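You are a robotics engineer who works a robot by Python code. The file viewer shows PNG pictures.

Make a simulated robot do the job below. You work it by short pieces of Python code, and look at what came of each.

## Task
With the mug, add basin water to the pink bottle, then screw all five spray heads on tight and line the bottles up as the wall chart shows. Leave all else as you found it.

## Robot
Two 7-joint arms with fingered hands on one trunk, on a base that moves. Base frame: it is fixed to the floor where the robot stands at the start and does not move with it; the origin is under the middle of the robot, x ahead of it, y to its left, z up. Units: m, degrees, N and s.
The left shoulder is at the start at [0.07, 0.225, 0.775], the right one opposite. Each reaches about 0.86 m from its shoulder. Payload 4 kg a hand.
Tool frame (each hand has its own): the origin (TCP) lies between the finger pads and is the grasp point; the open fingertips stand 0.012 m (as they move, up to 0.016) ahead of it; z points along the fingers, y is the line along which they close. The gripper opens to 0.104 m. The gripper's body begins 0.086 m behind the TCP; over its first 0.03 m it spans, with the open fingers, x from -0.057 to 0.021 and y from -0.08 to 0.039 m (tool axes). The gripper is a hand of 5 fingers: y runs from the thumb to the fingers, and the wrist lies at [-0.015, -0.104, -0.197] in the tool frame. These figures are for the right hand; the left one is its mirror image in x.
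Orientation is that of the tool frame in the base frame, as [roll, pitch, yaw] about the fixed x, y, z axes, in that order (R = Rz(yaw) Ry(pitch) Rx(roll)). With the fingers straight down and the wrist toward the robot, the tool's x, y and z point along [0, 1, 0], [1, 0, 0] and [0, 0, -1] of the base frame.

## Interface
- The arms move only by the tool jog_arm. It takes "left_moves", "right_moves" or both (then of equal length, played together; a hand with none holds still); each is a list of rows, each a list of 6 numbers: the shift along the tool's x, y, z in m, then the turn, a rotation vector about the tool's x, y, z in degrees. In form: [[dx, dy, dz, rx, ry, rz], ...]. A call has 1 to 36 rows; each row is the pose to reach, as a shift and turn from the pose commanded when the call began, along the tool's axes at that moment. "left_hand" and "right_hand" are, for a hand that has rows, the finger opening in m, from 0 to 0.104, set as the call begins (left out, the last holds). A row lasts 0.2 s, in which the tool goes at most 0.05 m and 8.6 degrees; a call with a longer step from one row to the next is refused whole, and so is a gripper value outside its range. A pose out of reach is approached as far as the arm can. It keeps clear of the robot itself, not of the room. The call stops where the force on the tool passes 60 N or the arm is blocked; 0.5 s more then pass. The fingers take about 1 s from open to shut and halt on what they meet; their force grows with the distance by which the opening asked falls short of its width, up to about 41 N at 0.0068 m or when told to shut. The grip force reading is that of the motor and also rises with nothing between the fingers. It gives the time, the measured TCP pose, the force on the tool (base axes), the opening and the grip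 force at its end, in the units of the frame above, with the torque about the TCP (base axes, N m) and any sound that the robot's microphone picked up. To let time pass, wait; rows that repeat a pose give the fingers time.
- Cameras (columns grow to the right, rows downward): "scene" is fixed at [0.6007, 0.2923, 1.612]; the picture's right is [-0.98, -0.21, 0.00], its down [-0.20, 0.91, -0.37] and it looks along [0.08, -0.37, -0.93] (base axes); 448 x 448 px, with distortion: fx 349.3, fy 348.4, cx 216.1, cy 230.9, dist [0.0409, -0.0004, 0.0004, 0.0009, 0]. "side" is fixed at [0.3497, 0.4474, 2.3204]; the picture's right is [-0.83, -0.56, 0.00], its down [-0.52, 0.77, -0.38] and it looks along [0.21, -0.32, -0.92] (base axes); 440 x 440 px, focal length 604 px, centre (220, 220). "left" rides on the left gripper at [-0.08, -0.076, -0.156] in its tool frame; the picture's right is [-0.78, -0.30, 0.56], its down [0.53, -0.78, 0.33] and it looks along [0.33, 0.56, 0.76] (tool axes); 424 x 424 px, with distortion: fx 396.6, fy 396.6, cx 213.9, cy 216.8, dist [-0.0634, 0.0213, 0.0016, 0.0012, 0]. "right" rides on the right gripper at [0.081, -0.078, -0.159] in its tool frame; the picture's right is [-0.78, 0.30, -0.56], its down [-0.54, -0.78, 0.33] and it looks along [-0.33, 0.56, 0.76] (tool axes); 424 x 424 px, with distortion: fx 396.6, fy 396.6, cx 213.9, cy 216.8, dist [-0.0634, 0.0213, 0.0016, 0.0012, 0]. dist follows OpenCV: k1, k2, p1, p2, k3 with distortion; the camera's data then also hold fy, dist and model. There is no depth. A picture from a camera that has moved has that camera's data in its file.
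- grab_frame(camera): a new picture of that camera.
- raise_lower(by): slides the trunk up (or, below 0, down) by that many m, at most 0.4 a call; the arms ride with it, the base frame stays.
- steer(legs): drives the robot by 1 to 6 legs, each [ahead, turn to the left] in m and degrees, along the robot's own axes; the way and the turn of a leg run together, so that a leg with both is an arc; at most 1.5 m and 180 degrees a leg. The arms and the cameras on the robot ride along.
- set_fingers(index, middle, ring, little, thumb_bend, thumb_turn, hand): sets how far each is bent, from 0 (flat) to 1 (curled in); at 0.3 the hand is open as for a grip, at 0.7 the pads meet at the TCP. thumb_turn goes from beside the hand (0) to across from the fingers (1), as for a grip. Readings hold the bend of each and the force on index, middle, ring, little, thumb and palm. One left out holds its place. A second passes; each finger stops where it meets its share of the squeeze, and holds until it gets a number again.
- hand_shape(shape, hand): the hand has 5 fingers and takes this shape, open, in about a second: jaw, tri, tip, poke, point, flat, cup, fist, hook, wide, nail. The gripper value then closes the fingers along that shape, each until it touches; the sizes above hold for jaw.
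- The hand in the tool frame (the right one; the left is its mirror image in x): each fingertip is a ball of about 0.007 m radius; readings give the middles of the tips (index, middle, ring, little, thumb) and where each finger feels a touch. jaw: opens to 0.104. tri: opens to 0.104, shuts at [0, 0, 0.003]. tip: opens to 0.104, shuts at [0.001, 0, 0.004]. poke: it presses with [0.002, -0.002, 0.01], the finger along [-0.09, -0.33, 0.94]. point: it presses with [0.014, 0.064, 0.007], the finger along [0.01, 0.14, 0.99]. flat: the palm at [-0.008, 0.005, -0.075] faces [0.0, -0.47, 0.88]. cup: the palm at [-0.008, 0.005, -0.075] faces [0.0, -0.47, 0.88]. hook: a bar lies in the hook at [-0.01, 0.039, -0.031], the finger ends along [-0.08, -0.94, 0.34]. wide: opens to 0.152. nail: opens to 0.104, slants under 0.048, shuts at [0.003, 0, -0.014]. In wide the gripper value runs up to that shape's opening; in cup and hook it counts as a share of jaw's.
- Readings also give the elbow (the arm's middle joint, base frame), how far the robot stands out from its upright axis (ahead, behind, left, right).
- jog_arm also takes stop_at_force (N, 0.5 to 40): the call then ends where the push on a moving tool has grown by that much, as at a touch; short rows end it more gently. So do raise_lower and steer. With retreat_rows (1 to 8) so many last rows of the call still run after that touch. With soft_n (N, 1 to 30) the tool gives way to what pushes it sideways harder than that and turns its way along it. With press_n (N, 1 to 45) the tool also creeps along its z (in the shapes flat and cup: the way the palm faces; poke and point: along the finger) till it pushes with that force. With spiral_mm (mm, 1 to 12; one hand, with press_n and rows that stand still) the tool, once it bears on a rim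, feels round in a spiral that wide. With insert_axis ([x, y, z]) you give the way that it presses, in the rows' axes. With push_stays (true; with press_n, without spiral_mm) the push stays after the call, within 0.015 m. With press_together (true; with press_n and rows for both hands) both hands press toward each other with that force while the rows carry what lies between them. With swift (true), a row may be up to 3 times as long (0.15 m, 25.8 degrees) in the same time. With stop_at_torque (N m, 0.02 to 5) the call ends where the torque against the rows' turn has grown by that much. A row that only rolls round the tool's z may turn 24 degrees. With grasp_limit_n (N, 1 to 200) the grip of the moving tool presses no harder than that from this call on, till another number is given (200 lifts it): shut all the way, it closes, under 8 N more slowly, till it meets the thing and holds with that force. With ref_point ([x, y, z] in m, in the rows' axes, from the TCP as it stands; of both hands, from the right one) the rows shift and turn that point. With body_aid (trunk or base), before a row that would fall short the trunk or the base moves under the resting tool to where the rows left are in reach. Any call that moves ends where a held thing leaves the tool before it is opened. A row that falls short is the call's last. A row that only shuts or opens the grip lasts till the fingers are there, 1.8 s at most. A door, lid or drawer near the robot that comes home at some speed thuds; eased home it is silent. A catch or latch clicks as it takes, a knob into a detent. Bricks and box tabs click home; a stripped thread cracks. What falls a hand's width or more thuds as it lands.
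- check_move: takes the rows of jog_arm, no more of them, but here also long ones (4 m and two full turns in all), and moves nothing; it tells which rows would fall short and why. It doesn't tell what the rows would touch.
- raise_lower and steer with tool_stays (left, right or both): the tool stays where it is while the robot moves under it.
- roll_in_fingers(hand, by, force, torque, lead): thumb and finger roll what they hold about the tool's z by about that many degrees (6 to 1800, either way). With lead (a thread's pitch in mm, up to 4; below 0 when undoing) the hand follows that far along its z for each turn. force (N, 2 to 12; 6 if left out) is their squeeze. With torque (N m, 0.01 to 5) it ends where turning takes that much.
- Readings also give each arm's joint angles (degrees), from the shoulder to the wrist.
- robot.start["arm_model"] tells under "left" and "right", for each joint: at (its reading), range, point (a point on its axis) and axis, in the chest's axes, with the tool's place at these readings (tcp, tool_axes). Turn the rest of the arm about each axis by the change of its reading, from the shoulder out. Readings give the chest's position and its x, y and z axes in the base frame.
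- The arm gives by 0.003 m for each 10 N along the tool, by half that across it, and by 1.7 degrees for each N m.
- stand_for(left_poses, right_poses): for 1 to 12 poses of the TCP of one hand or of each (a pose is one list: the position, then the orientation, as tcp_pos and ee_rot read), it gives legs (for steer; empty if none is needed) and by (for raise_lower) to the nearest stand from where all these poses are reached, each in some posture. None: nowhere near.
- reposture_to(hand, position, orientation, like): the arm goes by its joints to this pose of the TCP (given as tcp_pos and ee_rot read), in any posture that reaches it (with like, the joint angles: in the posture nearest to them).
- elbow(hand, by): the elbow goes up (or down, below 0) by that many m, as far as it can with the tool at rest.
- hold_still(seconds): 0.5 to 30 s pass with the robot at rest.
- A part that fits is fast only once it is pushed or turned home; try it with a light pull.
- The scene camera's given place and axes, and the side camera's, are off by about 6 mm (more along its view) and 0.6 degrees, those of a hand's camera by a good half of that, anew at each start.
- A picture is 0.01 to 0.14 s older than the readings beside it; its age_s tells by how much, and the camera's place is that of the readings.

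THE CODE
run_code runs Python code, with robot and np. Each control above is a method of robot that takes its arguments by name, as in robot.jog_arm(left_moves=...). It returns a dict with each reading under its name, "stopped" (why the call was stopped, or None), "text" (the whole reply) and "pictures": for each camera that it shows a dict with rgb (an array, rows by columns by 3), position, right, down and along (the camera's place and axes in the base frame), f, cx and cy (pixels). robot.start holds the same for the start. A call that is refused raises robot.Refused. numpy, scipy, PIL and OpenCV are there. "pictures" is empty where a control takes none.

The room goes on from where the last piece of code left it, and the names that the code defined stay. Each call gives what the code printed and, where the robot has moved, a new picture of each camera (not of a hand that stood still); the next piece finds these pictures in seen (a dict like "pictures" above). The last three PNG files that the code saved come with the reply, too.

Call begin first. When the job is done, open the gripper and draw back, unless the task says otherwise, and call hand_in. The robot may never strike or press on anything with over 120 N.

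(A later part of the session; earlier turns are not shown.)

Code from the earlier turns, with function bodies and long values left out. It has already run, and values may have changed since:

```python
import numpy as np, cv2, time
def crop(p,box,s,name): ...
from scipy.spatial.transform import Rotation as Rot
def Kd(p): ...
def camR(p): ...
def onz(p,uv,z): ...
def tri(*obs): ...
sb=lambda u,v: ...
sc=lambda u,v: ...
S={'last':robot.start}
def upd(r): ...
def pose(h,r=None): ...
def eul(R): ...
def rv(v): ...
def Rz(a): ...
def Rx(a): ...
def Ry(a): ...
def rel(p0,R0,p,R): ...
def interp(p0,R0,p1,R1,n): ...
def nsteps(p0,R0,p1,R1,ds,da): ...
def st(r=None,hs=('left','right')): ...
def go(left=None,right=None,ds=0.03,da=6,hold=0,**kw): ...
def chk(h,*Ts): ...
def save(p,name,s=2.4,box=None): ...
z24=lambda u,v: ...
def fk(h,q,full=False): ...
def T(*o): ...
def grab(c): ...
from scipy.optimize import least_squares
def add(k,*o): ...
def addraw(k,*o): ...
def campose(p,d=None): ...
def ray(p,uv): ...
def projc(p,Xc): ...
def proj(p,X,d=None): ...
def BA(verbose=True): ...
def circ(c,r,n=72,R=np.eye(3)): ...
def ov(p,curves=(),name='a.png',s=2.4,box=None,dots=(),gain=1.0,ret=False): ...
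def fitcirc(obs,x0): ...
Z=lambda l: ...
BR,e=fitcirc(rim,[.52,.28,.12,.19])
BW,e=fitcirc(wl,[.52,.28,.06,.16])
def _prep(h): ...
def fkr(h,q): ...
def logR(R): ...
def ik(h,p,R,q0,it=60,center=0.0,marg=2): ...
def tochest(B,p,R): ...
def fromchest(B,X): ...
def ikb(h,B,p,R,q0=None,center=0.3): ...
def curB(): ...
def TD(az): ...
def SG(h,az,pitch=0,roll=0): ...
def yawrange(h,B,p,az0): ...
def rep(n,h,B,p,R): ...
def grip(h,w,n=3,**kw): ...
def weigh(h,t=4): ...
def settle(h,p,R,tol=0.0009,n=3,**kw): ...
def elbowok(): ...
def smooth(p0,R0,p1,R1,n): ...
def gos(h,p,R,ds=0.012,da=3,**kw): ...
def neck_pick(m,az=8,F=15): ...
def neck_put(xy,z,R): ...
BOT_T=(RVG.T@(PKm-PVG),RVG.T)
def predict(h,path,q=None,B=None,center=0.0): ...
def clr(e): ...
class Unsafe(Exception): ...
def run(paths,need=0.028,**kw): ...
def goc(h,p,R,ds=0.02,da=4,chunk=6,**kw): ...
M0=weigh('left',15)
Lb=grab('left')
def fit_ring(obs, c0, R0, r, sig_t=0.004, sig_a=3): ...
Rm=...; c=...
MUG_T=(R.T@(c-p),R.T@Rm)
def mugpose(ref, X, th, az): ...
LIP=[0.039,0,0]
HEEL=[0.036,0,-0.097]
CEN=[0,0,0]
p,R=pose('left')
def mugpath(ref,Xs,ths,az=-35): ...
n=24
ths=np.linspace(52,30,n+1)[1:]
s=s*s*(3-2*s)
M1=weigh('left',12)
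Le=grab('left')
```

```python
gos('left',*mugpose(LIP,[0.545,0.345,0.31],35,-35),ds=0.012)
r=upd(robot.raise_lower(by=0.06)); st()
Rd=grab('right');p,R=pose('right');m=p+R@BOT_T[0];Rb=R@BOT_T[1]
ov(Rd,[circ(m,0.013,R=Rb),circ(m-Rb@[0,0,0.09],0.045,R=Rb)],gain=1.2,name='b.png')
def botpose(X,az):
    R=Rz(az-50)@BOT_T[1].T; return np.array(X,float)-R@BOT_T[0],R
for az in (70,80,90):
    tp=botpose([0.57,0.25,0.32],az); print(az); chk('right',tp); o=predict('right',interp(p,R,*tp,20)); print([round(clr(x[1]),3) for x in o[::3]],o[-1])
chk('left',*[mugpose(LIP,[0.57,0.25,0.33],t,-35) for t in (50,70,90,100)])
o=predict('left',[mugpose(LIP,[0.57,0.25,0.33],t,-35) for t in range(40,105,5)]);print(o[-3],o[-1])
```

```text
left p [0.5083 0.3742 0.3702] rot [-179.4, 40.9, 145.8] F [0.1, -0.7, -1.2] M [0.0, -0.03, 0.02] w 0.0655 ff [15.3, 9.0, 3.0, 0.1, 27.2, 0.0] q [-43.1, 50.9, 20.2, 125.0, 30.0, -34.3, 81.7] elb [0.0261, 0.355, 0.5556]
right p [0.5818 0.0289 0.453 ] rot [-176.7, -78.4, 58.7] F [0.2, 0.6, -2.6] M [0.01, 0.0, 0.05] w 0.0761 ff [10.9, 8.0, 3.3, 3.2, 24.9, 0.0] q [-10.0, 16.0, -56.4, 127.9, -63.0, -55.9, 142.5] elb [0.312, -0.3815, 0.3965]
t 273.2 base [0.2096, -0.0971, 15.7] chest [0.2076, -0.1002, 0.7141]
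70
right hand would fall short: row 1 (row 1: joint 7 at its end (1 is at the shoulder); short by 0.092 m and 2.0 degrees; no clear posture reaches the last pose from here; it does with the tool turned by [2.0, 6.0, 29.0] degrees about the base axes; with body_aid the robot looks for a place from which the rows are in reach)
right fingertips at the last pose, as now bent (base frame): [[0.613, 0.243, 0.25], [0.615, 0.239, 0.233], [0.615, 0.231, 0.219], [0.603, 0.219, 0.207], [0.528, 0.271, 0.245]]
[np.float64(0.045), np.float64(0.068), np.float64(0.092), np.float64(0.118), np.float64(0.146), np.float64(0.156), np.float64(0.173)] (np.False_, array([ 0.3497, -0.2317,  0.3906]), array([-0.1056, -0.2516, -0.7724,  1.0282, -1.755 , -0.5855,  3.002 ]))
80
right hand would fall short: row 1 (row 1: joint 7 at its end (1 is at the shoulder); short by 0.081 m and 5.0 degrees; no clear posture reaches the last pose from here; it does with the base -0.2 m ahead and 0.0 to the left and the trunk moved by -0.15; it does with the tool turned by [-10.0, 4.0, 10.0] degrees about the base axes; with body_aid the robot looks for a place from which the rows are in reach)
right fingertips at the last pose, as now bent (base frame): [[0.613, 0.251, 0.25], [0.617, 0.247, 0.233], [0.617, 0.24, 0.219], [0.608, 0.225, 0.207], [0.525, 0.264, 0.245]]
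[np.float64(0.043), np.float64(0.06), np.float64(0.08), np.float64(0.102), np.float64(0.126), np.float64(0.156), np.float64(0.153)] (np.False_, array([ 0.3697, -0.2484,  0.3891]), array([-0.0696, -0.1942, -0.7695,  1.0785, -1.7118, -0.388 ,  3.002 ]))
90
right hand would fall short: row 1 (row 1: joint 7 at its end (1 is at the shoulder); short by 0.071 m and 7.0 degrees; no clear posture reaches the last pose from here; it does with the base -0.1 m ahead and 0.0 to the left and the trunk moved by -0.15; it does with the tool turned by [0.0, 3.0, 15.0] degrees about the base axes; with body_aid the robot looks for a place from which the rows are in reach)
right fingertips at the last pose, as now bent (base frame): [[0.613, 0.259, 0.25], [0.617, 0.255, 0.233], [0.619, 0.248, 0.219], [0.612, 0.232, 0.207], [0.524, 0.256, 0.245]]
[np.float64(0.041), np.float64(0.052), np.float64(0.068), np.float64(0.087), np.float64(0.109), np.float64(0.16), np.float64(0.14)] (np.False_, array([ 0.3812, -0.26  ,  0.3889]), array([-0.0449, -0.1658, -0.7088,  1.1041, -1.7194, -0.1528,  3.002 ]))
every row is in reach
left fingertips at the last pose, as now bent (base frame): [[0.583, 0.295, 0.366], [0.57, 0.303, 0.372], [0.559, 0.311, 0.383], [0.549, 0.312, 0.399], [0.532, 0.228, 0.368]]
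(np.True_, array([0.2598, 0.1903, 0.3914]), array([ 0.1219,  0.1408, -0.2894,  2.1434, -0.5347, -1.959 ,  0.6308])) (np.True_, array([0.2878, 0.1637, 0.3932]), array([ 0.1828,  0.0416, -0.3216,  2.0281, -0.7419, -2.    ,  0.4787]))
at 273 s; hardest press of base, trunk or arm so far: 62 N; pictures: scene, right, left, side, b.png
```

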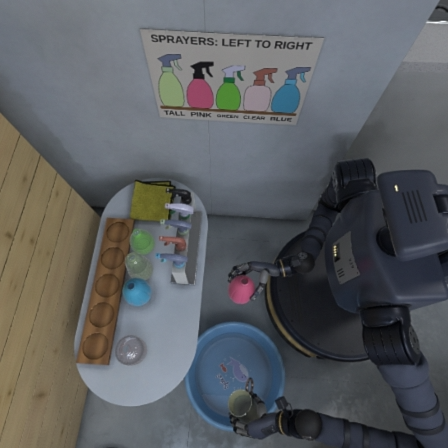

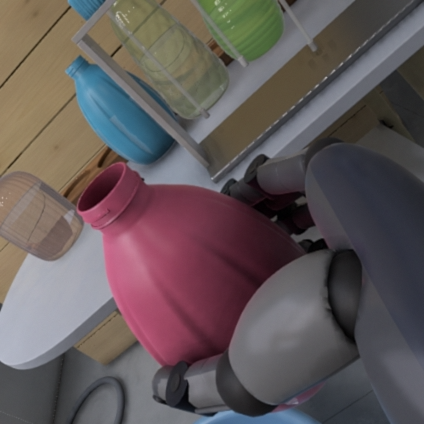

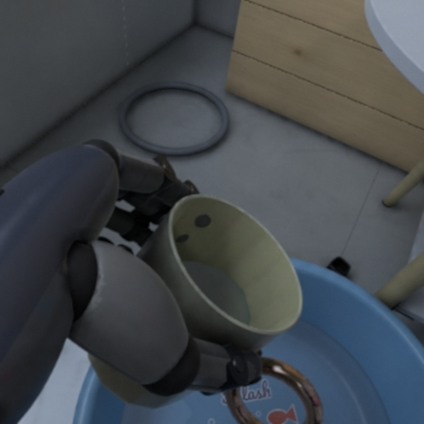

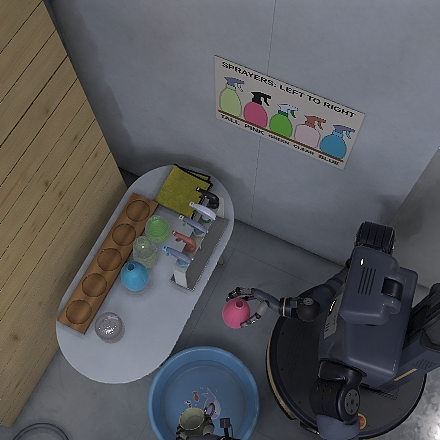

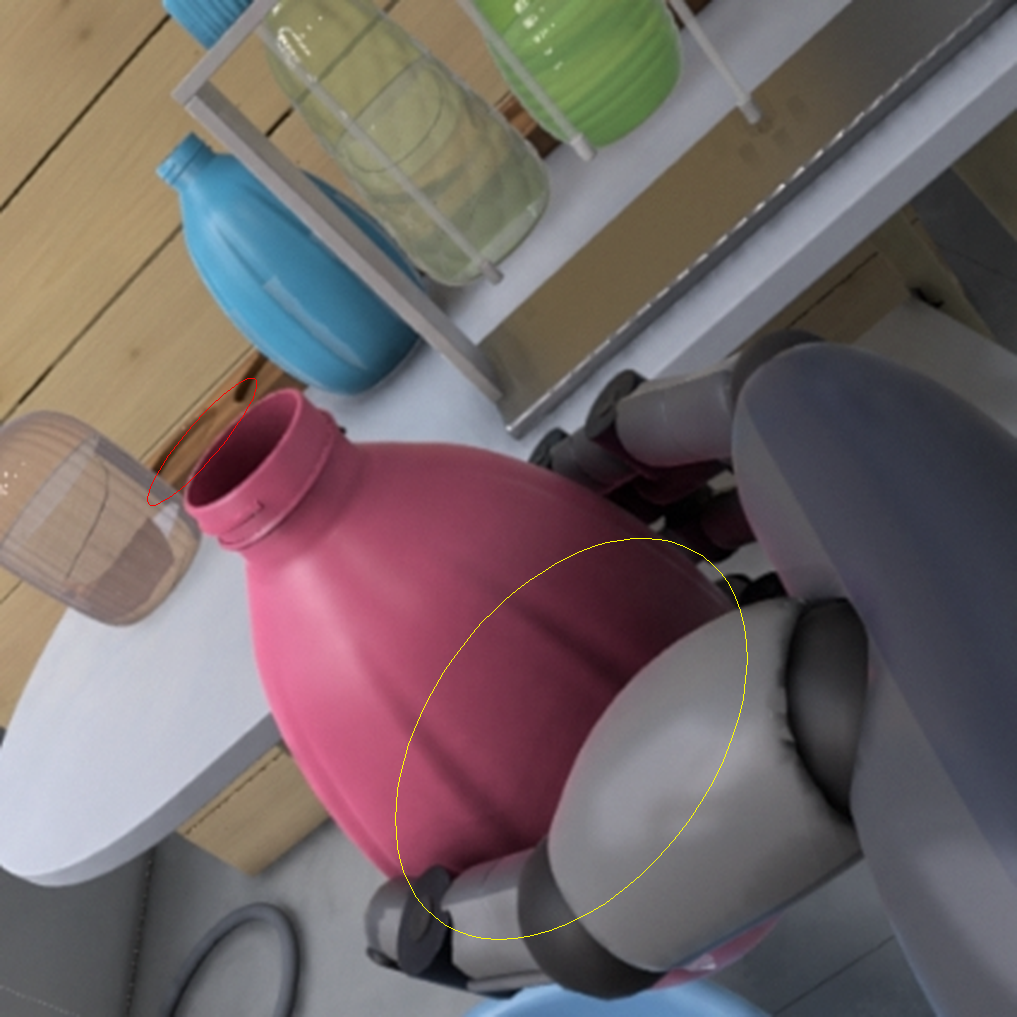

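```python
Rd=grab('right');p,R=pose('right');m=p+R@BOT_T[0];Rb=R@BOT_T[1]
c,Rn=fit_ring([(Rd,Z([(184,500),(200,462),(245,415),(290,388),(303,402),(280,450),(240,490),(196,511)]))],m,Rb,0.013,sig_t=0.01,sig_a=8)
print(R.T@(c-p),BOT_T[0],Rn[:,2])
qL=np.radians(S['last']['left_joint angles']);qR=np.radians(S['last']['right_joint angles'])
B0=curB()
for cz in (0.62,0.68,0.74,0.80):
  for X in ([0.57,0.23,0.32],[0.57,0.23,0.38],[0.57,0.23,0.44],[0.60,0.22,0.38],[0.60,0.22,0.44]):
    B=B0[:3]+[cz];out=[]
    for az in (70,85):
        tp=botpose(X,az);pc,Rc=tochest(B,*tp);q,ok,ps=ik('right',pc,Rc,qR,center=0.3);out.append((az,bool(ok),np.degrees(q[[1,3,5,6]]).round().tolist()))
    for az in (-35,-60):
        tp=mugpose(LIP,np.array(X)+[0,0,.01],95,az);pc,Rc=tochest(B,*tp);q,ok,ps=ik('left',pc,Rc,np.radians([7,8,-16,123,-30,-110,36]),center=0.3);out.append((az,bool(ok),np.degrees(q[[1,3,5]]).round().tolist()))
    print(cz,X,out)
```

```text
fit [-0.0001 -0.0037 -0.0055  4.5396 -3.0113] 0.75
[ 0.0669  0.0021 -0.0204] [ 0.0729  0.0004 -0.0183] [-0.0294 -0.0956  0.995 ]
0.62 [0.57, 0.23, 0.32] [(70, True, [-10.0, 78.0, -46.0, 166.0]), (85, True, [-12.0, 84.0, -14.0, 141.0]), (-35, True, [-19.0, 126.0, -111.0]), (-60, True, [-12.0, 134.0, -109.0])]
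0.62 [0.57, 0.23, 0.38] [(70, True, [-11.0, 89.0, -48.0, 151.0]), (85, True, [-8.0, 95.0, -27.0, 127.0]), (-35, False, [-21.0, 128.0, -113.0]), (-60, True, [-21.0, 135.0, -113.0])]
0.62 [0.57, 0.23, 0.44] [(70, True, [-12.0, 98.0, -54.0, 139.0]), (85, True, [-6.0, 103.0, -40.0, 121.0]), (-35, False, [-21.0, 128.0, -113.0]), (-60, False, [-21.0, 134.0, -113.0])]
0.62 [0.6, 0.22, 0.38] [(70, True, [-10.0, 90.0, -44.0, 148.0]), (85, True, [-6.0, 94.0, -26.0, 123.0]), (-35, False, [-21.0, 122.0, -113.0]), (-60, True, [-20.0, 129.0, -113.0])]
0.62 [0.6, 0.22, 0.44] [(70, True, [-10.0, 99.0, -51.0, 137.0]), (85, True, [-4.0, 103.0, -38.0, 119.0]), (-35, False, [-21.0, 122.0, -113.0]), (-60, False, [-21.0, 129.0, -113.0])]
0.68 [0.57, 0.23, 0.32] [(70, False, [-7.0, 68.0, -43.0, 170.0]), (85, False, [-12.0, 72.0, -11.0, 170.0]), (-35, True, [-14.0, 123.0, -106.0]), (-60, True, [-3.0, 130.0, -102.0])]
0.68 [0.57, 0.23, 0.38] [(70, True, [-10.0, 78.0, -46.0, 166.0]), (85, True, [-12.0, 84.0, -14.0, 141.0]), (-35, True, [-19.0, 126.0, -111.0]), (-60, True, [-12.0, 134.0, -109.0])]
0.68 [0.57, 0.23, 0.44] [(70, True, [-11.0, 89.0, -48.0, 151.0]), (85, True, [-8.0, 95.0, -27.0, 127.0]), (-35, False, [-21.0, 128.0, -113.0]), (-60, True, [-21.0, 135.0, -113.0])]
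0.68 [0.6, 0.22, 0.38] [(70, True, [-9.0, 79.0, -42.0, 164.0]), (85, True, [-12.0, 84.0, -12.0, 130.0]), (-35, True, [-19.0, 120.0, -112.0]), (-60, True, [-12.0, 128.0, -108.0])]
0.68 [0.6, 0.22, 0.44] [(70, True, [-10.0, 90.0, -44.0, 148.0]), (85, True, [-6.0, 94.0, -26.0, 123.0]), (-35, False, [-21.0, 122.0, -113.0]), (-60, True, [-20.0, 129.0, -113.0])]
0.74 [0.57, 0.23, 0.32] [(70, False, [-5.0, 61.0, -40.0, 170.0]), (85, False, [1.0, 64.0, -25.0, 170.0]), (-35, True, [-9.0, 117.0, -101.0]), (-60, True, [5.0, 124.0, -95.0])]
0.74 [0.57, 0.23, 0.38] [(70, False, [-7.0, 68.0, -43.0, 170.0]), (85, False, [-12.0, 72.0, -11.0, 170.0]), (-35, True, [-14.0, 123.0, -106.0]), (-60, True, [-3.0, 130.0, -102.0])]
0.74 [0.57, 0.23, 0.44] [(70, True, [-10.0, 78.0, -46.0, 166.0]), (85, True, [-12.0, 84.0, -14.0, 141.0]), (-35, True, [-19.0, 126.0, -111.0]), (-60, True, [-12.0, 134.0, -109.0])]
0.74 [0.6, 0.22, 0.38] [(70, False, [-13.0, 68.0, -30.0, 170.0]), (85, False, [-12.0, 72.0, -7.0, 170.0]), (-35, True, [-15.0, 116.0, -107.0]), (-60, True, [-4.0, 124.0, -103.0])]
0.74 [0.6, 0.22, 0.44] [(70, True, [-9.0, 79.0, -42.0, 164.0]), (85, True, [-12.0, 84.0, -12.0, 130.0]), (-35, True, [-19.0, 120.0, -112.0]), (-60, True, [-12.0, 128.0, -108.0])]
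0.8 [0.57, 0.23, 0.32] [(70, False, [-4.0, 54.0, -37.0, 170.0]), (85, False, [2.0, 57.0, -23.0, 170.0]), (-35, True, [-4.0, 110.0, -96.0]), (-60, True, [10.0, 116.0, -87.0])]
0.8 [0.57, 0.23, 0.38] [(70, False, [-5.0, 61.0, -40.0, 170.0]), (85, False, [1.0, 64.0, -25.0, 170.0]), (-35, True, [-9.0, 117.0, -101.0]), (-60, True, [5.0, 124.0, -95.0])]
0.8 [0.57, 0.23, 0.44] [(70, False, [-7.0, 68.0, -43.0, 170.0]), (85, False, [-12.0, 72.0, -11.0, 170.0]), (-35, True, [-14.0, 123.0, -106.0]), (-60, True, [-3.0, 130.0, -102.0])]
0.8 [0.6, 0.22, 0.38] [(70, False, [-4.0, 61.0, -38.0, 170.0]), (85, False, [2.0, 64.0, -23.0, 170.0]), (-35, True, [-10.0, 111.0, -102.0]), (-60, True, [3.0, 119.0, -95.0])]
0.8 [0.6, 0.22, 0.44] [(70, False, [-13.0, 68.0, -30.0, 170.0]), (85, False, [-12.0, 72.0, -7.0, 170.0]), (-35, True, [-15.0, 116.0, -107.0]), (-60, True, [-4.0, 124.0, -103.0])]
at 273 s; hardest press of base, trunk or arm so far: 62 N; pictures: none, as the robot has not moved
```

```python
BOT_T=(R.T@(c-p),R.T@Rn)
XM=np.array([0.567,0.243,0.41])
def botpose(X,az):
    R=SG('right',az,12);n=R@BOT_T[1][:,2];ax=np.cross(n,[0,0,1]);R=Rot.from_rotvec(ax/np.linalg.norm(ax)*np.arccos(n[2])).as_matrix()@R
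    return np.array(X,float)-R@BOT_T[0],R
tp=botpose(XM,84);r=chk('right',tp);r=chk('left',*[mugpose(LIP,XM+[0,0,0.01],t,-55) for t in (50,70,90,98)])
o=predict('right',interp(p,R,*tp,20)); print([round(clr(x[1]),3) for x in o[::3]],o[-1])
```

```text
every row is in reach
right fingertips at the last pose, as now bent (base frame): [[0.609, 0.244, 0.345], [0.613, 0.239, 0.329], [0.614, 0.23, 0.315], [0.605, 0.214, 0.304], [0.52, 0.251, 0.339]]
every row is in reach
left fingertips at the last pose, as now bent (base frame): [[0.594, 0.281, 0.455], [0.584, 0.294, 0.461], [0.577, 0.305, 0.471], [0.568, 0.311, 0.487], [0.523, 0.236, 0.457]]
[np.float64(0.043), np.float64(0.059), np.float64(0.076), np.float64(0.094), np.float64(0.113), np.float64(0.133), np.float64(0.155)] (np.True_, array([ 0.3819, -0.2431,  0.3914]), array([ 0.1543, -0.0683, -1.1094,  1.4798, -1.0094, -0.6446,  2.5576]))
at 273 s; hardest press of base, trunk or arm so far: 62 N; pictures: scene, side
```

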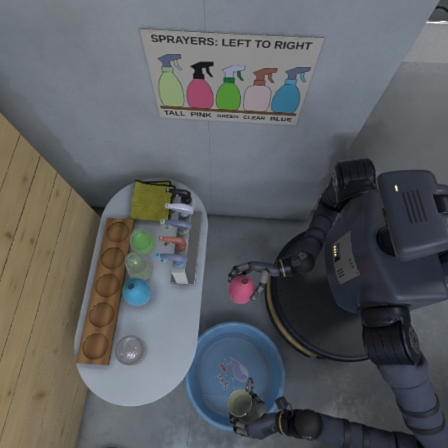

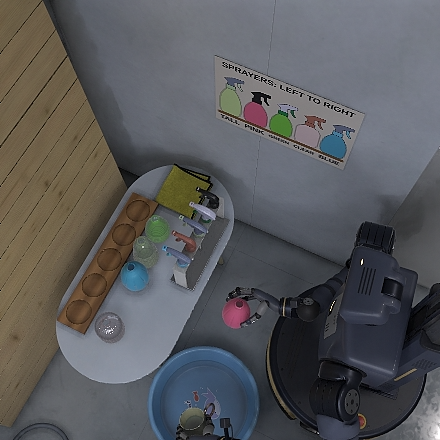

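```python
AZ=-55
gos('left',*mugpose(LIP,[0.535,0.345,0.46],42,-45),ds=0.012); st(hs=['left'])
gos('right',*tp,ds=0.012); st(hs=['right'])
u=Rz(AZ)@[1,0,0]
gos('left',*mugpose(LIP,XM-0.012*u+[0,0,0.035],50,AZ),ds=0.008); st(hs=['left'])
def mugnow():
    p,R=pose('left');return p+R@MUG_T[0],R@MUG_T[1]
def lipnow():
    c,R=mugnow();C=circ(c,0.039,360,R);return C[np.argmin(C[:,2])]
def botnow():
    p,R=pose('right');return p+R@BOT_T[0],R@BOT_T[1]
def pourview():
    global Le,Rd
    Le=grab('left');Rd=grab('right');c,Rm=mugnow();m,Rb=botnow()
    cs=[circ(c,0.039,R=Rm),circ(m,0.013,R=Rb)]
    ov(Le,cs,gain=1.6,dots=[lipnow()],s=4,box=(150,150,400,400));ov(Rd,cs,gain=1.2,name='b.png',dots=[lipnow()],s=4,box=(0,50,250,300)); print('lip-mouth',lipnow()-m)
pourview()
```

```text
Traceback (most recent call last):
  File "code43", line 3, in <module>
    gos('left',*mugpose(LIP,[0.535,0.345,0.46],42,-45),ds=0.012); st(hs=['left'])
    ~~~^^^^^^^^^^^^^^^^^^^^^^^^^^^^^^^^^^^^^^^^^^^^^^^^^^^^^^^^^
  File "code27", line 8, in gos
    r=run({h:smooth(p0,R0,p,R,n)},**kw)
  File "code35", line 14, in run
    if min(c)<min(need,c0-0.004): raise Unsafe(f'{h} elbow {o[int(np.argmin(c))][1]} clr {min(c):.3f}')
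                                  ^^^^^^^^^^^^^^^^^^^^^^^^^^^^^^^^^^^^^^^^^^^^^^^^^^^^^^^^^^^^^^^^^^^^^
Unsafe: left elbow [0.0353 0.401  0.6321] clr 0.018
at 273 s; hardest press of base, trunk or arm so far: 62 N; pictures: none, as the robot has not moved
```

```python
r=upd(robot.elbow(hand='left',by=-0.09)); st(hs=['left'])
gos('left',*mugpose(LIP,[0.56,0.335,0.47],45,-45),ds=0.012); st(hs=['left'])
gos('right',*tp,ds=0.012); st(hs=['right'])
u=Rz(AZ)@[1,0,0]
gos('left',*mugpose(LIP,XM-0.012*u+[0,0,0.035],50,AZ),ds=0.008); st(hs=['left'])
def mugnow():
    p,R=pose('left');return p+R@MUG_T[0],R@MUG_T[1]
def lipnow():
    c,R=mugnow();C=circ(c,0.039,360,R);return C[np.argmin(C[:,2])]
def botnow():
    p,R=pose('right');return p+R@BOT_T[0],R@BOT_T[1]
def pourview():
    global Le,Rd
    Le=grab('left');Rd=grab('right');c,Rm=mugnow();m,Rb=botnow()
    cs=[circ(c,0.039,R=Rm),circ(m,0.013,R=Rb)]
    ov(Le,cs,gain=1.6,dots=[lipnow()],s=4,box=(150,150,400,400));ov(Rd,cs,gain=1.2,name='b.png',dots=[lipnow()],s=4,box=(0,50,250,300)); print('lip-mouth',lipnow()-m)
pourview()
```

```text
left p [0.5085 0.374  0.3707] rot [-179.4, 40.9, 145.8] F [0.0, 0.7, -2.4] M [-0.02, -0.05, -0.01] w 0.0655 ff [15.4, 9.0, 2.8, 0.0, 27.1, 0.1] q [-32.0, 31.1, 25.6, 125.0, 41.1, -47.9, 53.5] elb [0.0411, 0.2717, 0.4696]
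t 274.4 base [0.2096, -0.0971, 15.7] chest [0.2076, -0.1002, 0.7145]
left p [0.5302 0.3678 0.4764] rot [-179.9, 30.8, 135.8] F [-0.1, 0.3, -2.1] M [-0.04, -0.04, 0.0] w 0.0647 ff [16.4, 8.7, 2.8, 0.1, 28.2, 0.0] q [-22.1, 50.3, 28.9, 132.3, 50.8, -68.9, 59.0] elb [0.0894, 0.3708, 0.5192]
t 277.9 base [0.2096, -0.0971, 15.7] chest [0.2076, -0.1002, 0.7145]
right p [0.5649 0.2431 0.3396] rot [178.5, -72.7, 85.6] F [0.2, 0.7, -2.3] M [0.0, -0.05, -0.01] w 0.075 ff [11.4, 7.4, 3.2, 3.6, 25.2, 0.0] q [15.2, -1.4, -71.6, 84.5, -55.2, -42.8, 152.9] elb [0.4176, -0.2488, 0.4011]
t 284.8 base [0.2096, -0.0971, 15.7] chest [0.2079, -0.098, 0.7162]
left p [0.5364 0.2905 0.4577] rot [-180.0, 26.0, 125.7] F [0.0, -0.3, -2.9] M [-0.01, -0.02, -0.01] w 0.0648 ff [16.4, 8.3, 3.4, 0.0, 28.1, 0.0] q [-16.1, 52.7, 13.0, 138.7, 43.6, -71.0, 61.9] elb [0.1095, 0.3814, 0.5219]
t 288.3 base [0.2096, -0.0971, 15.7] chest [0.2079, -0.098, 0.7162]
lip-mouth [-0.0074  0.0099  0.0372]
at 288 s; hardest press of base, trunk or arm so far: 62 N; pictures: scene, right, left, side, a.png, b.png
```

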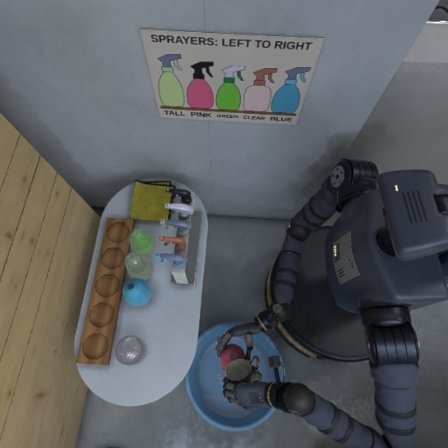

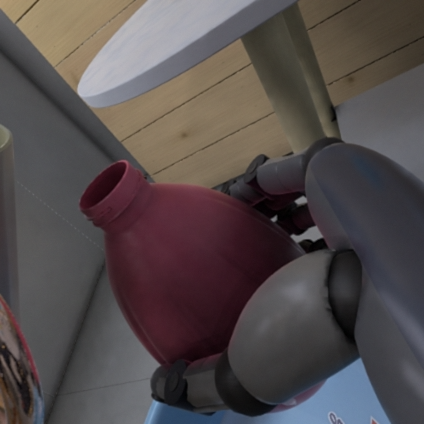

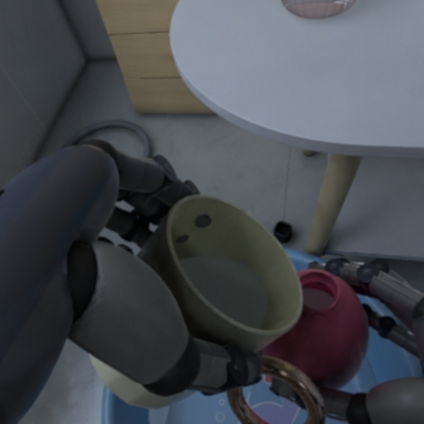

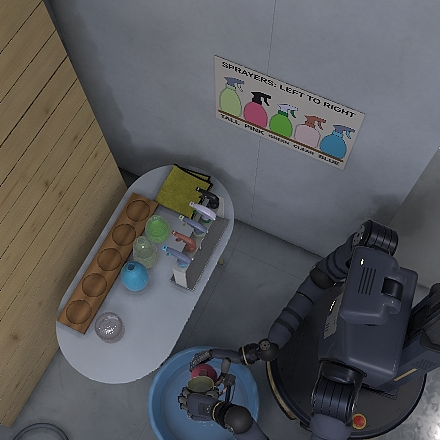

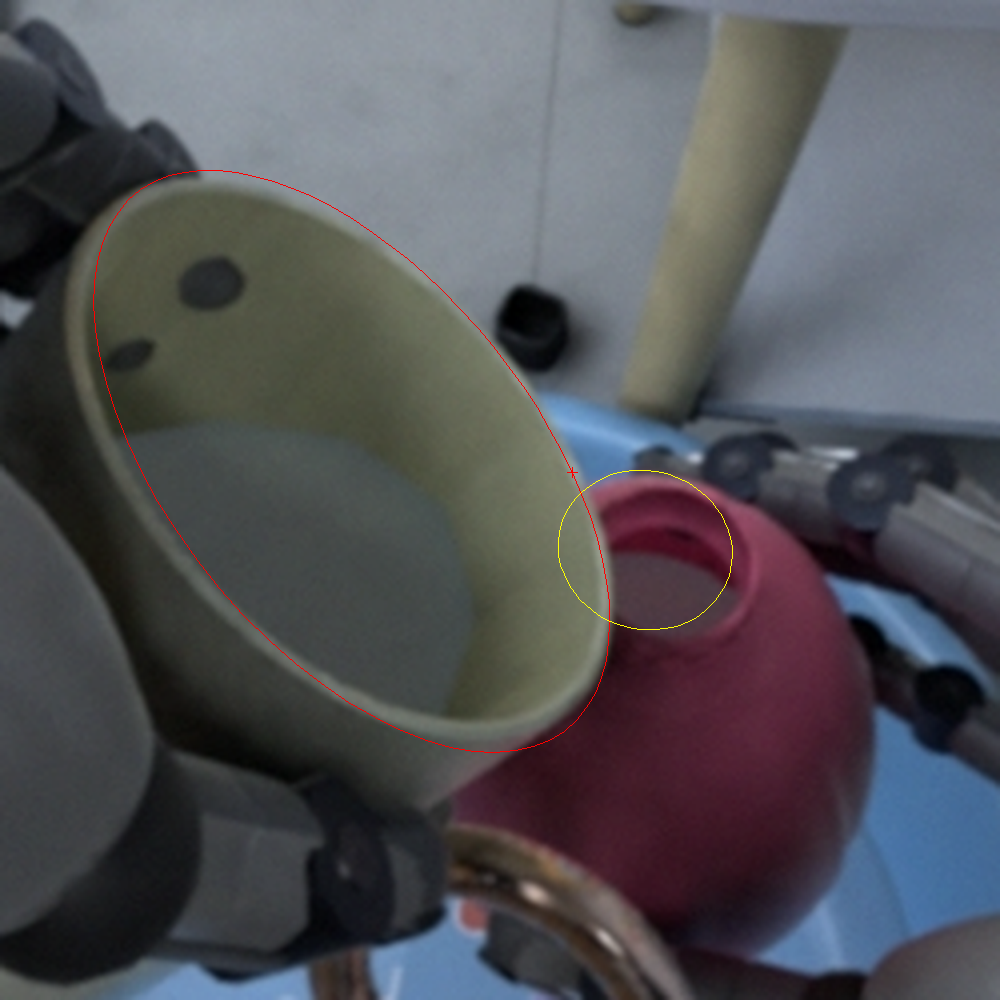

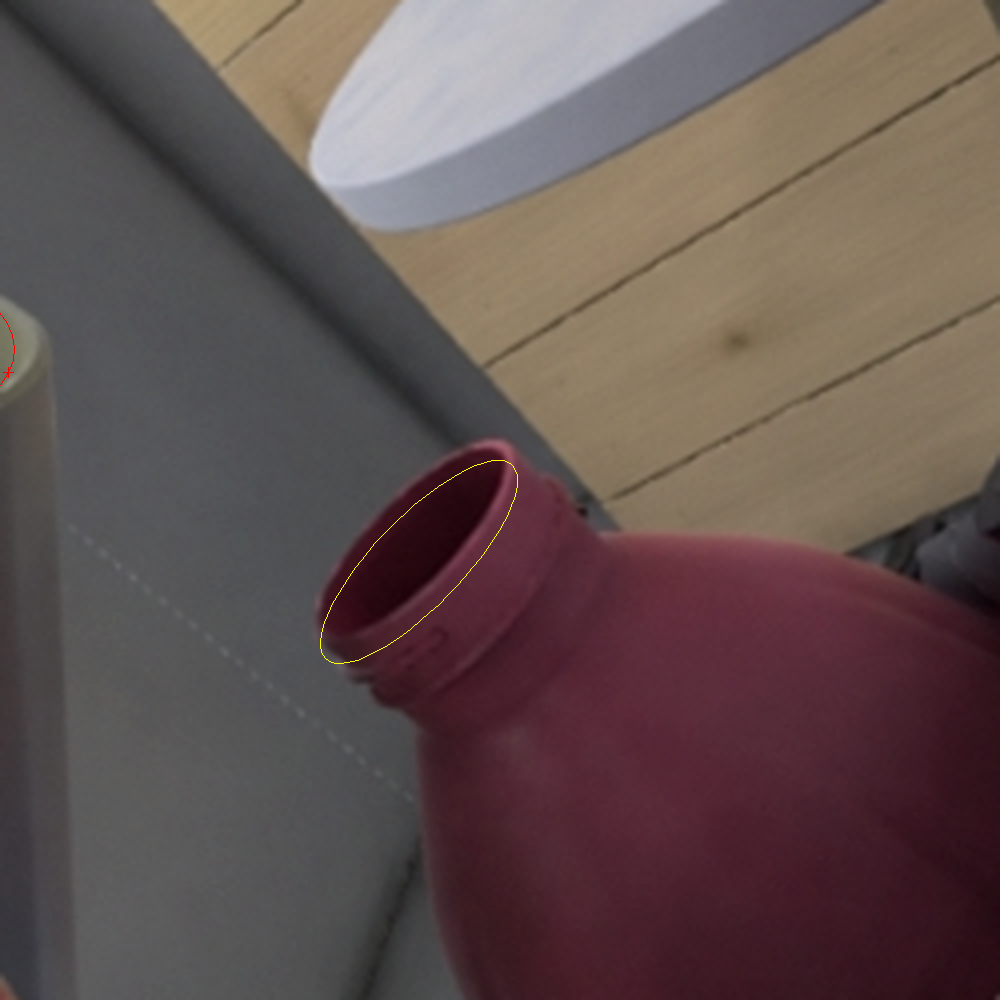

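```python
def ZZ(l,s,ox,oy): return [(ox+(u+.5)/s-.5,oy+(v+.5)/s-.5) for u,v in l]
m,Rb=botnow();c,Rm=mugnow()
m2,Rb2=fit_ring([(Le,ZZ([(600,495),(660,476),(720,492),(760,555),(740,615),(690,640),(630,635)],4,150,150)),(Rd,ZZ([(315,615),(345,555),(420,480),(495,438),(516,460),(480,535),(400,620),(335,652)],4,0,50))],m,Rb,0.0128,sig_t=0.006,sig_a=4)
c2,Rm2=fit_ring([(Le,ZZ([(65,300),(100,215),(200,180),(330,215),(470,325),(570,470),(613,600),(590,695),(480,743),(330,700),(190,590),(100,440)],4,150,150)),(Rd,ZZ([(50,360),(25,400),(30,315)],4,0,50))],c,Rm,0.039)
p,R=pose('right');BOT_T=(R.T@(m2-p),R.T@Rb2);p,R=pose('left');MUG_T=(R.T@(c2-p),R.T@Rm2)
print(m2,Rb2[:,2],lipnow()-m2)
ov(Le,[circ(c2,0.039,R=Rm2),circ(m2,0.0128,R=Rb2)],gain=1.6,dots=[lipnow()],s=4,box=(150,150,400,400))
prof=np.array([(0,.013),(.015,.0135),(.022,.022),(.035,.031),(.05,.038),(.07,.043),(.09,.045),(.12,.042),(.143,.032)])
def clear_pour(X,th,az):
    p,R=mugpose(LIP,X,th,az);c=p+R@MUG_T[0];Rm=R@MUG_T[1]
    pts=np.vstack([circ(c-Rm@[0,0,h],0.039-0.03*h,36,Rm) for h in np.linspace(0,.097,20)])
    hd=Rz(-94.5)@[1,0,0];t=np.linspace(0,2*np.pi,30)
    ring=c+((0.065+0.022*np.cos(t))[:,None]*hd+(-0.0475+0.022*np.sin(t))[:,None]*np.array([0,0,1.]))@Rm.T
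    bp=np.vstack([circ(m2-Rb2@[0,0,h],np.interp(h,*prof.T),36,Rb2) for h in np.linspace(0,.14,40)])
    pr,Rr=pose('right');th_=pr+np.linspace([0.002,-0.047,0.003],[0.006,-0.058,-0.09],15)@Rr.T
    D=lambda a,b:np.linalg.norm(a[:,None]-b[None],axis=2).min()
    return np.round([D(pts,bp),D(ring,bp)-.0045,D(pts,th_)-.012,D(ring,th_)-.017],4)
for th in (52,58,65,80,95):
    print(th,[clear_pour(m2-0.005*u+[0,0,h],th,AZ) for h in (0.008,0.012)])
```

```text
fit [-0.0018 -0.0038  0.0029 -0.7218 -1.5328] 2.63
fit [ 0.0015  0.0025 -0.0042 -3.2256 -2.9283] 3.74
[0.5647 0.2395 0.4124] [-0.0293 -0.0031  0.9996] [-0.0024  0.0149  0.032 ]
52 [array([0.0024, 0.0379, 0.0401, 0.0292]), array([0.0057, 0.0402, 0.0432, 0.0323])]
58 [array([0.0034, 0.0404, 0.047 , 0.0336]), array([0.0072, 0.0412, 0.0502, 0.0367])]
65 [array([0.0046, 0.0414, 0.0543, 0.0383]), array([0.0084, 0.0422, 0.0577, 0.0416])]
80 [array([0.0073, 0.043 , 0.067 , 0.0474]), array([0.0111, 0.0444, 0.0708, 0.0508])]
95 [array([0.0091, 0.0445, 0.0706, 0.0549]), array([0.013 , 0.0466, 0.074 , 0.0585])]
at 288 s; hardest press of base, trunk or arm so far: 62 N; pictures: a.png
```

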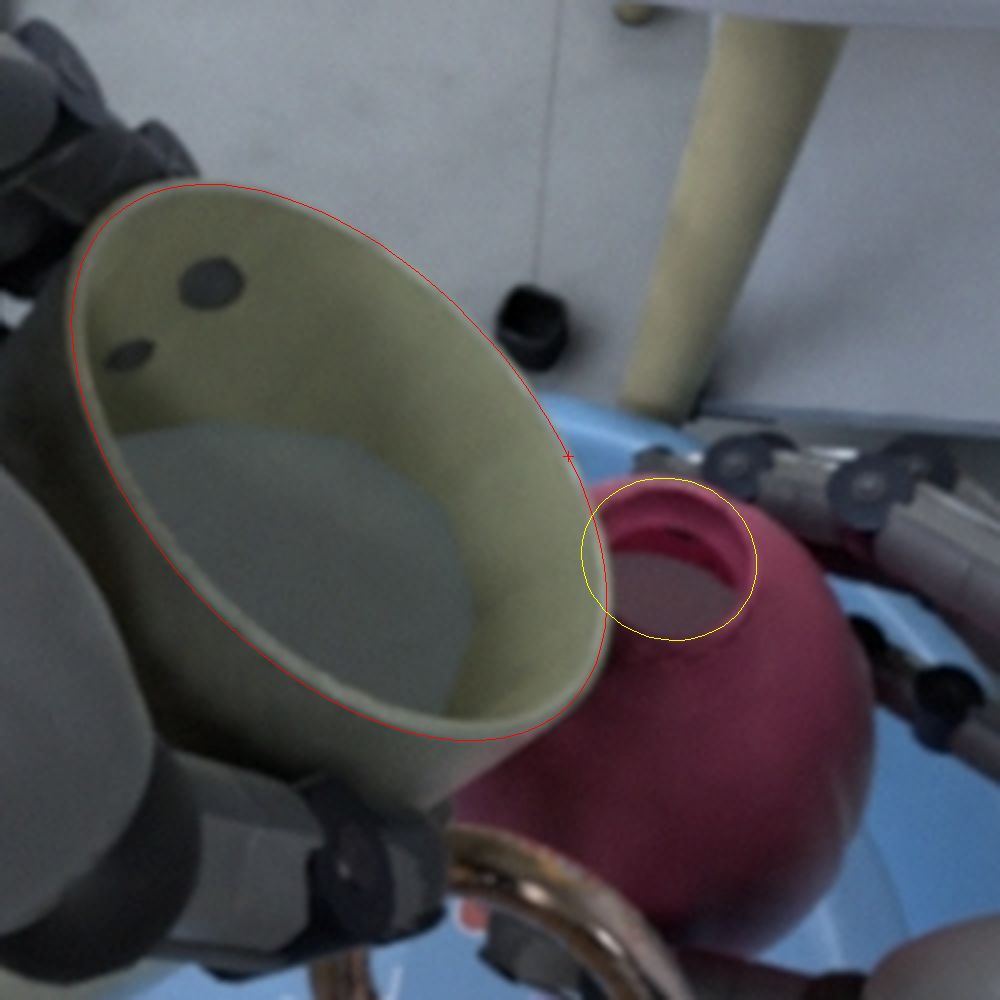

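```python
r=upd(robot.elbow(hand='left',by=-0.06)); st(hs=['left'])
XL=m2-0.004*u+[0,0,0.011]
gos('left',*mugpose(LIP,XL,57,AZ),ds=0.004,da=1.2); settle('left',*mugpose(LIP,XL,57,AZ),n=1); st()
pourview()
```

```text
left p [0.5365 0.2904 0.4577] rot [-179.9, 26.1, 125.7] F [1.0, 0.6, -1.8] M [-0.05, -0.03, 0.01] w 0.0648 ff [16.4, 8.7, 3.1, 0.0, 28.0, 0.0] q [-11.3, 40.3, 15.7, 138.7, 42.3, -80.4, 51.6] elb [0.1281, 0.3393, 0.4691]
t 289.2 base [0.2096, -0.0971, 15.7] chest [0.2088, -0.0989, 0.7152]
settled left [ 0.0008 -0.0005  0.0008] [ 0.1 -0.3 -0.1]
left p [0.5403 0.2762 0.4461] rot [179.2, 14.6, 124.5] F [-0.2, 0.4, -1.9] M [-0.07, -0.04, -0.03] w 0.0648 ff [16.4, 8.6, 2.9, 0.0, 27.9, 0.0] q [-3.1, 43.4, 1.5, 140.9, 30.6, -89.7, 55.2] elb [0.1636, 0.3564, 0.4738]
right p [0.5649 0.243  0.3396] rot [178.5, -72.7, 85.7] F [1.0, -0.3, -2.0] M [-0.01, -0.02, 0.0] w 0.075 ff [11.5, 7.7, 3.5, 1.9, 24.3, 0.1] q [15.2, -1.3, -71.6, 84.8, -55.0, -42.8, 152.7] elb [0.4173, -0.2443, 0.3974]
t 293.8 base [0.2096, -0.0971, 15.7] chest [0.2087, -0.0989, 0.7151]
lip-mouth [-0.0014  0.0028  0.0118]
at 294 s; hardest press of base, trunk or arm so far: 62 N; pictures: scene, left, side, a.png, b.png
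```

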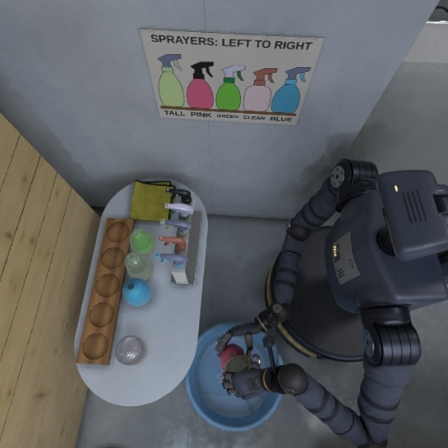

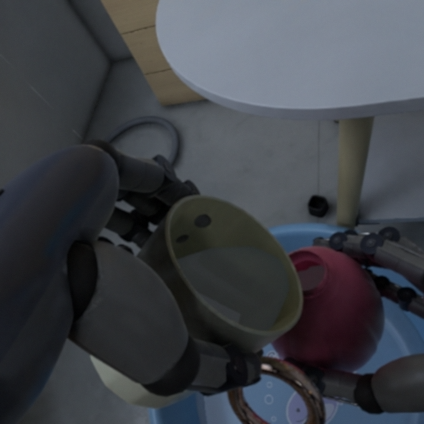

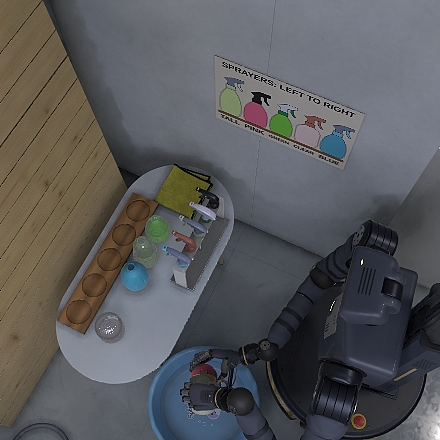

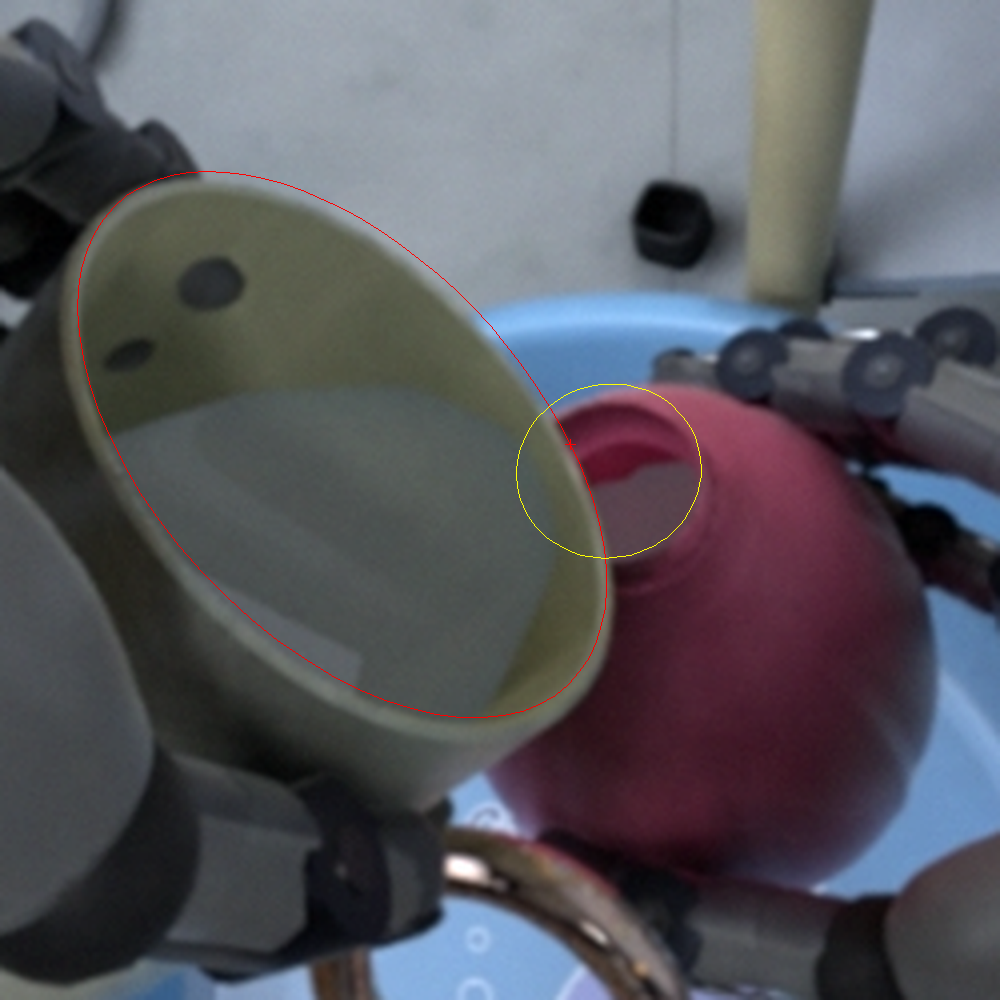

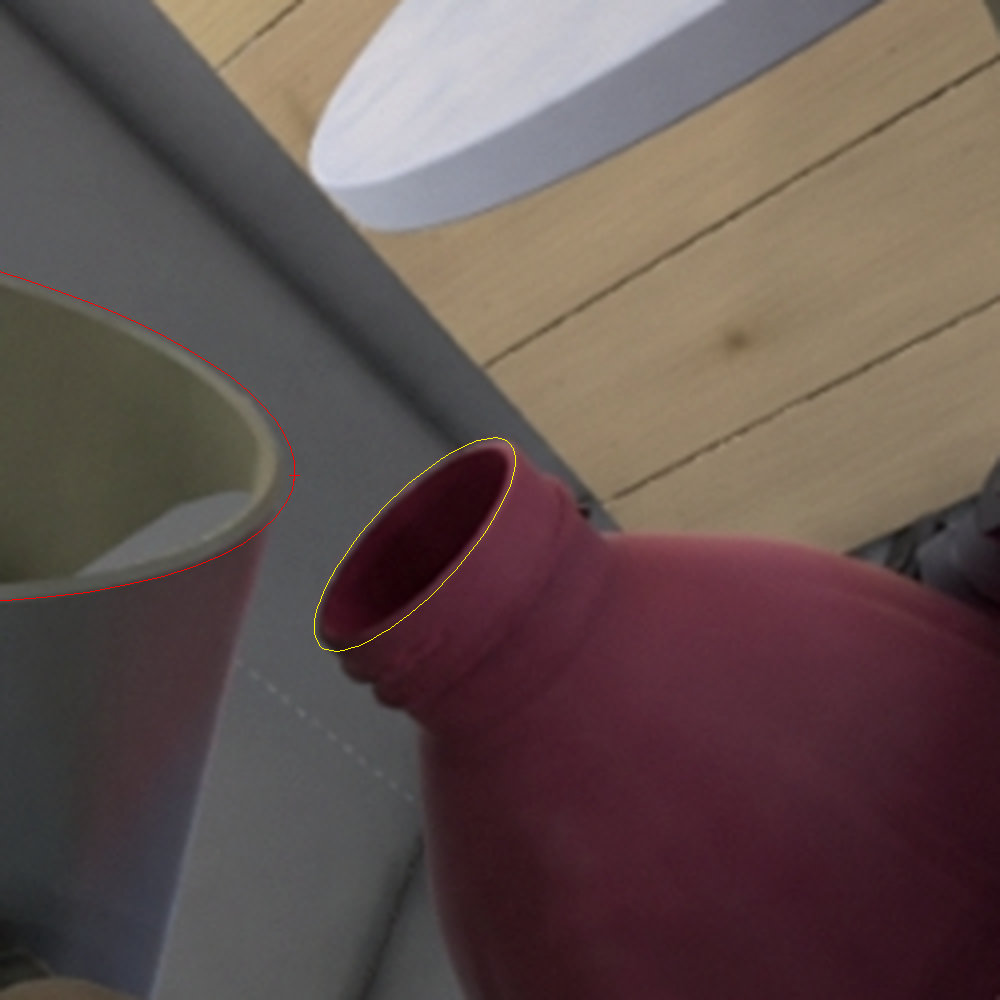

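```python
def tip(dth,n,shift=(0,0,0),hold=0):
    p,R=pose('left');L=lipnow();ax=np.cross([0,0,1],u);out=[]
    for k in np.arange(1,n+1)/n:
        Q=rv(ax*dth*k);out.append((L+Q@(p-L)+np.array(shift)*k,Q@R))
    return run({'left':out+[out[-1]]*hold})
def w2(t=6):
    r=upd(robot.hold_still(seconds=t));print('mug water',round((M0-r['left_mean force'][2])/9.81*1000),'bottle added',round((-2.38-r['right_mean force'][2])/9.81*1000),'lat',r['left_mean force'][:2])
    for k in r:
        if 'sound' in k or 'heard' in k: print(k,r[k])
tip(1.5,6,shift=0.0015*u+[0,0,-0.004])
r=tip(6,20)
print(r['text'][-300:])
pourview()
w2()
```

```text
up): [-0.21, 0.73]
robot x, y, heading: [0.2096, -0.0971, 15.7]
stands out: [0.494, 0.27, 0.529, 0.308]
chest position: [0.2087, -0.099, 0.7151]
chest axes: [[0.9642, 0.2651, -0.0005], [-0.2651, 0.9642, -0.0004], [0.0004, 0.0005, 1.0]]
hardest press of base, trunk or arm so far: 62 N
stops so far: 2
lip-mouth [-0.001   0.0015  0.0069]
mug water 124 bottle added 12 lat [0.01, -0.02]
at 307 s; hardest press of base, trunk or arm so far: 62 N; pictures: scene, left, side, a.png, b.png
```

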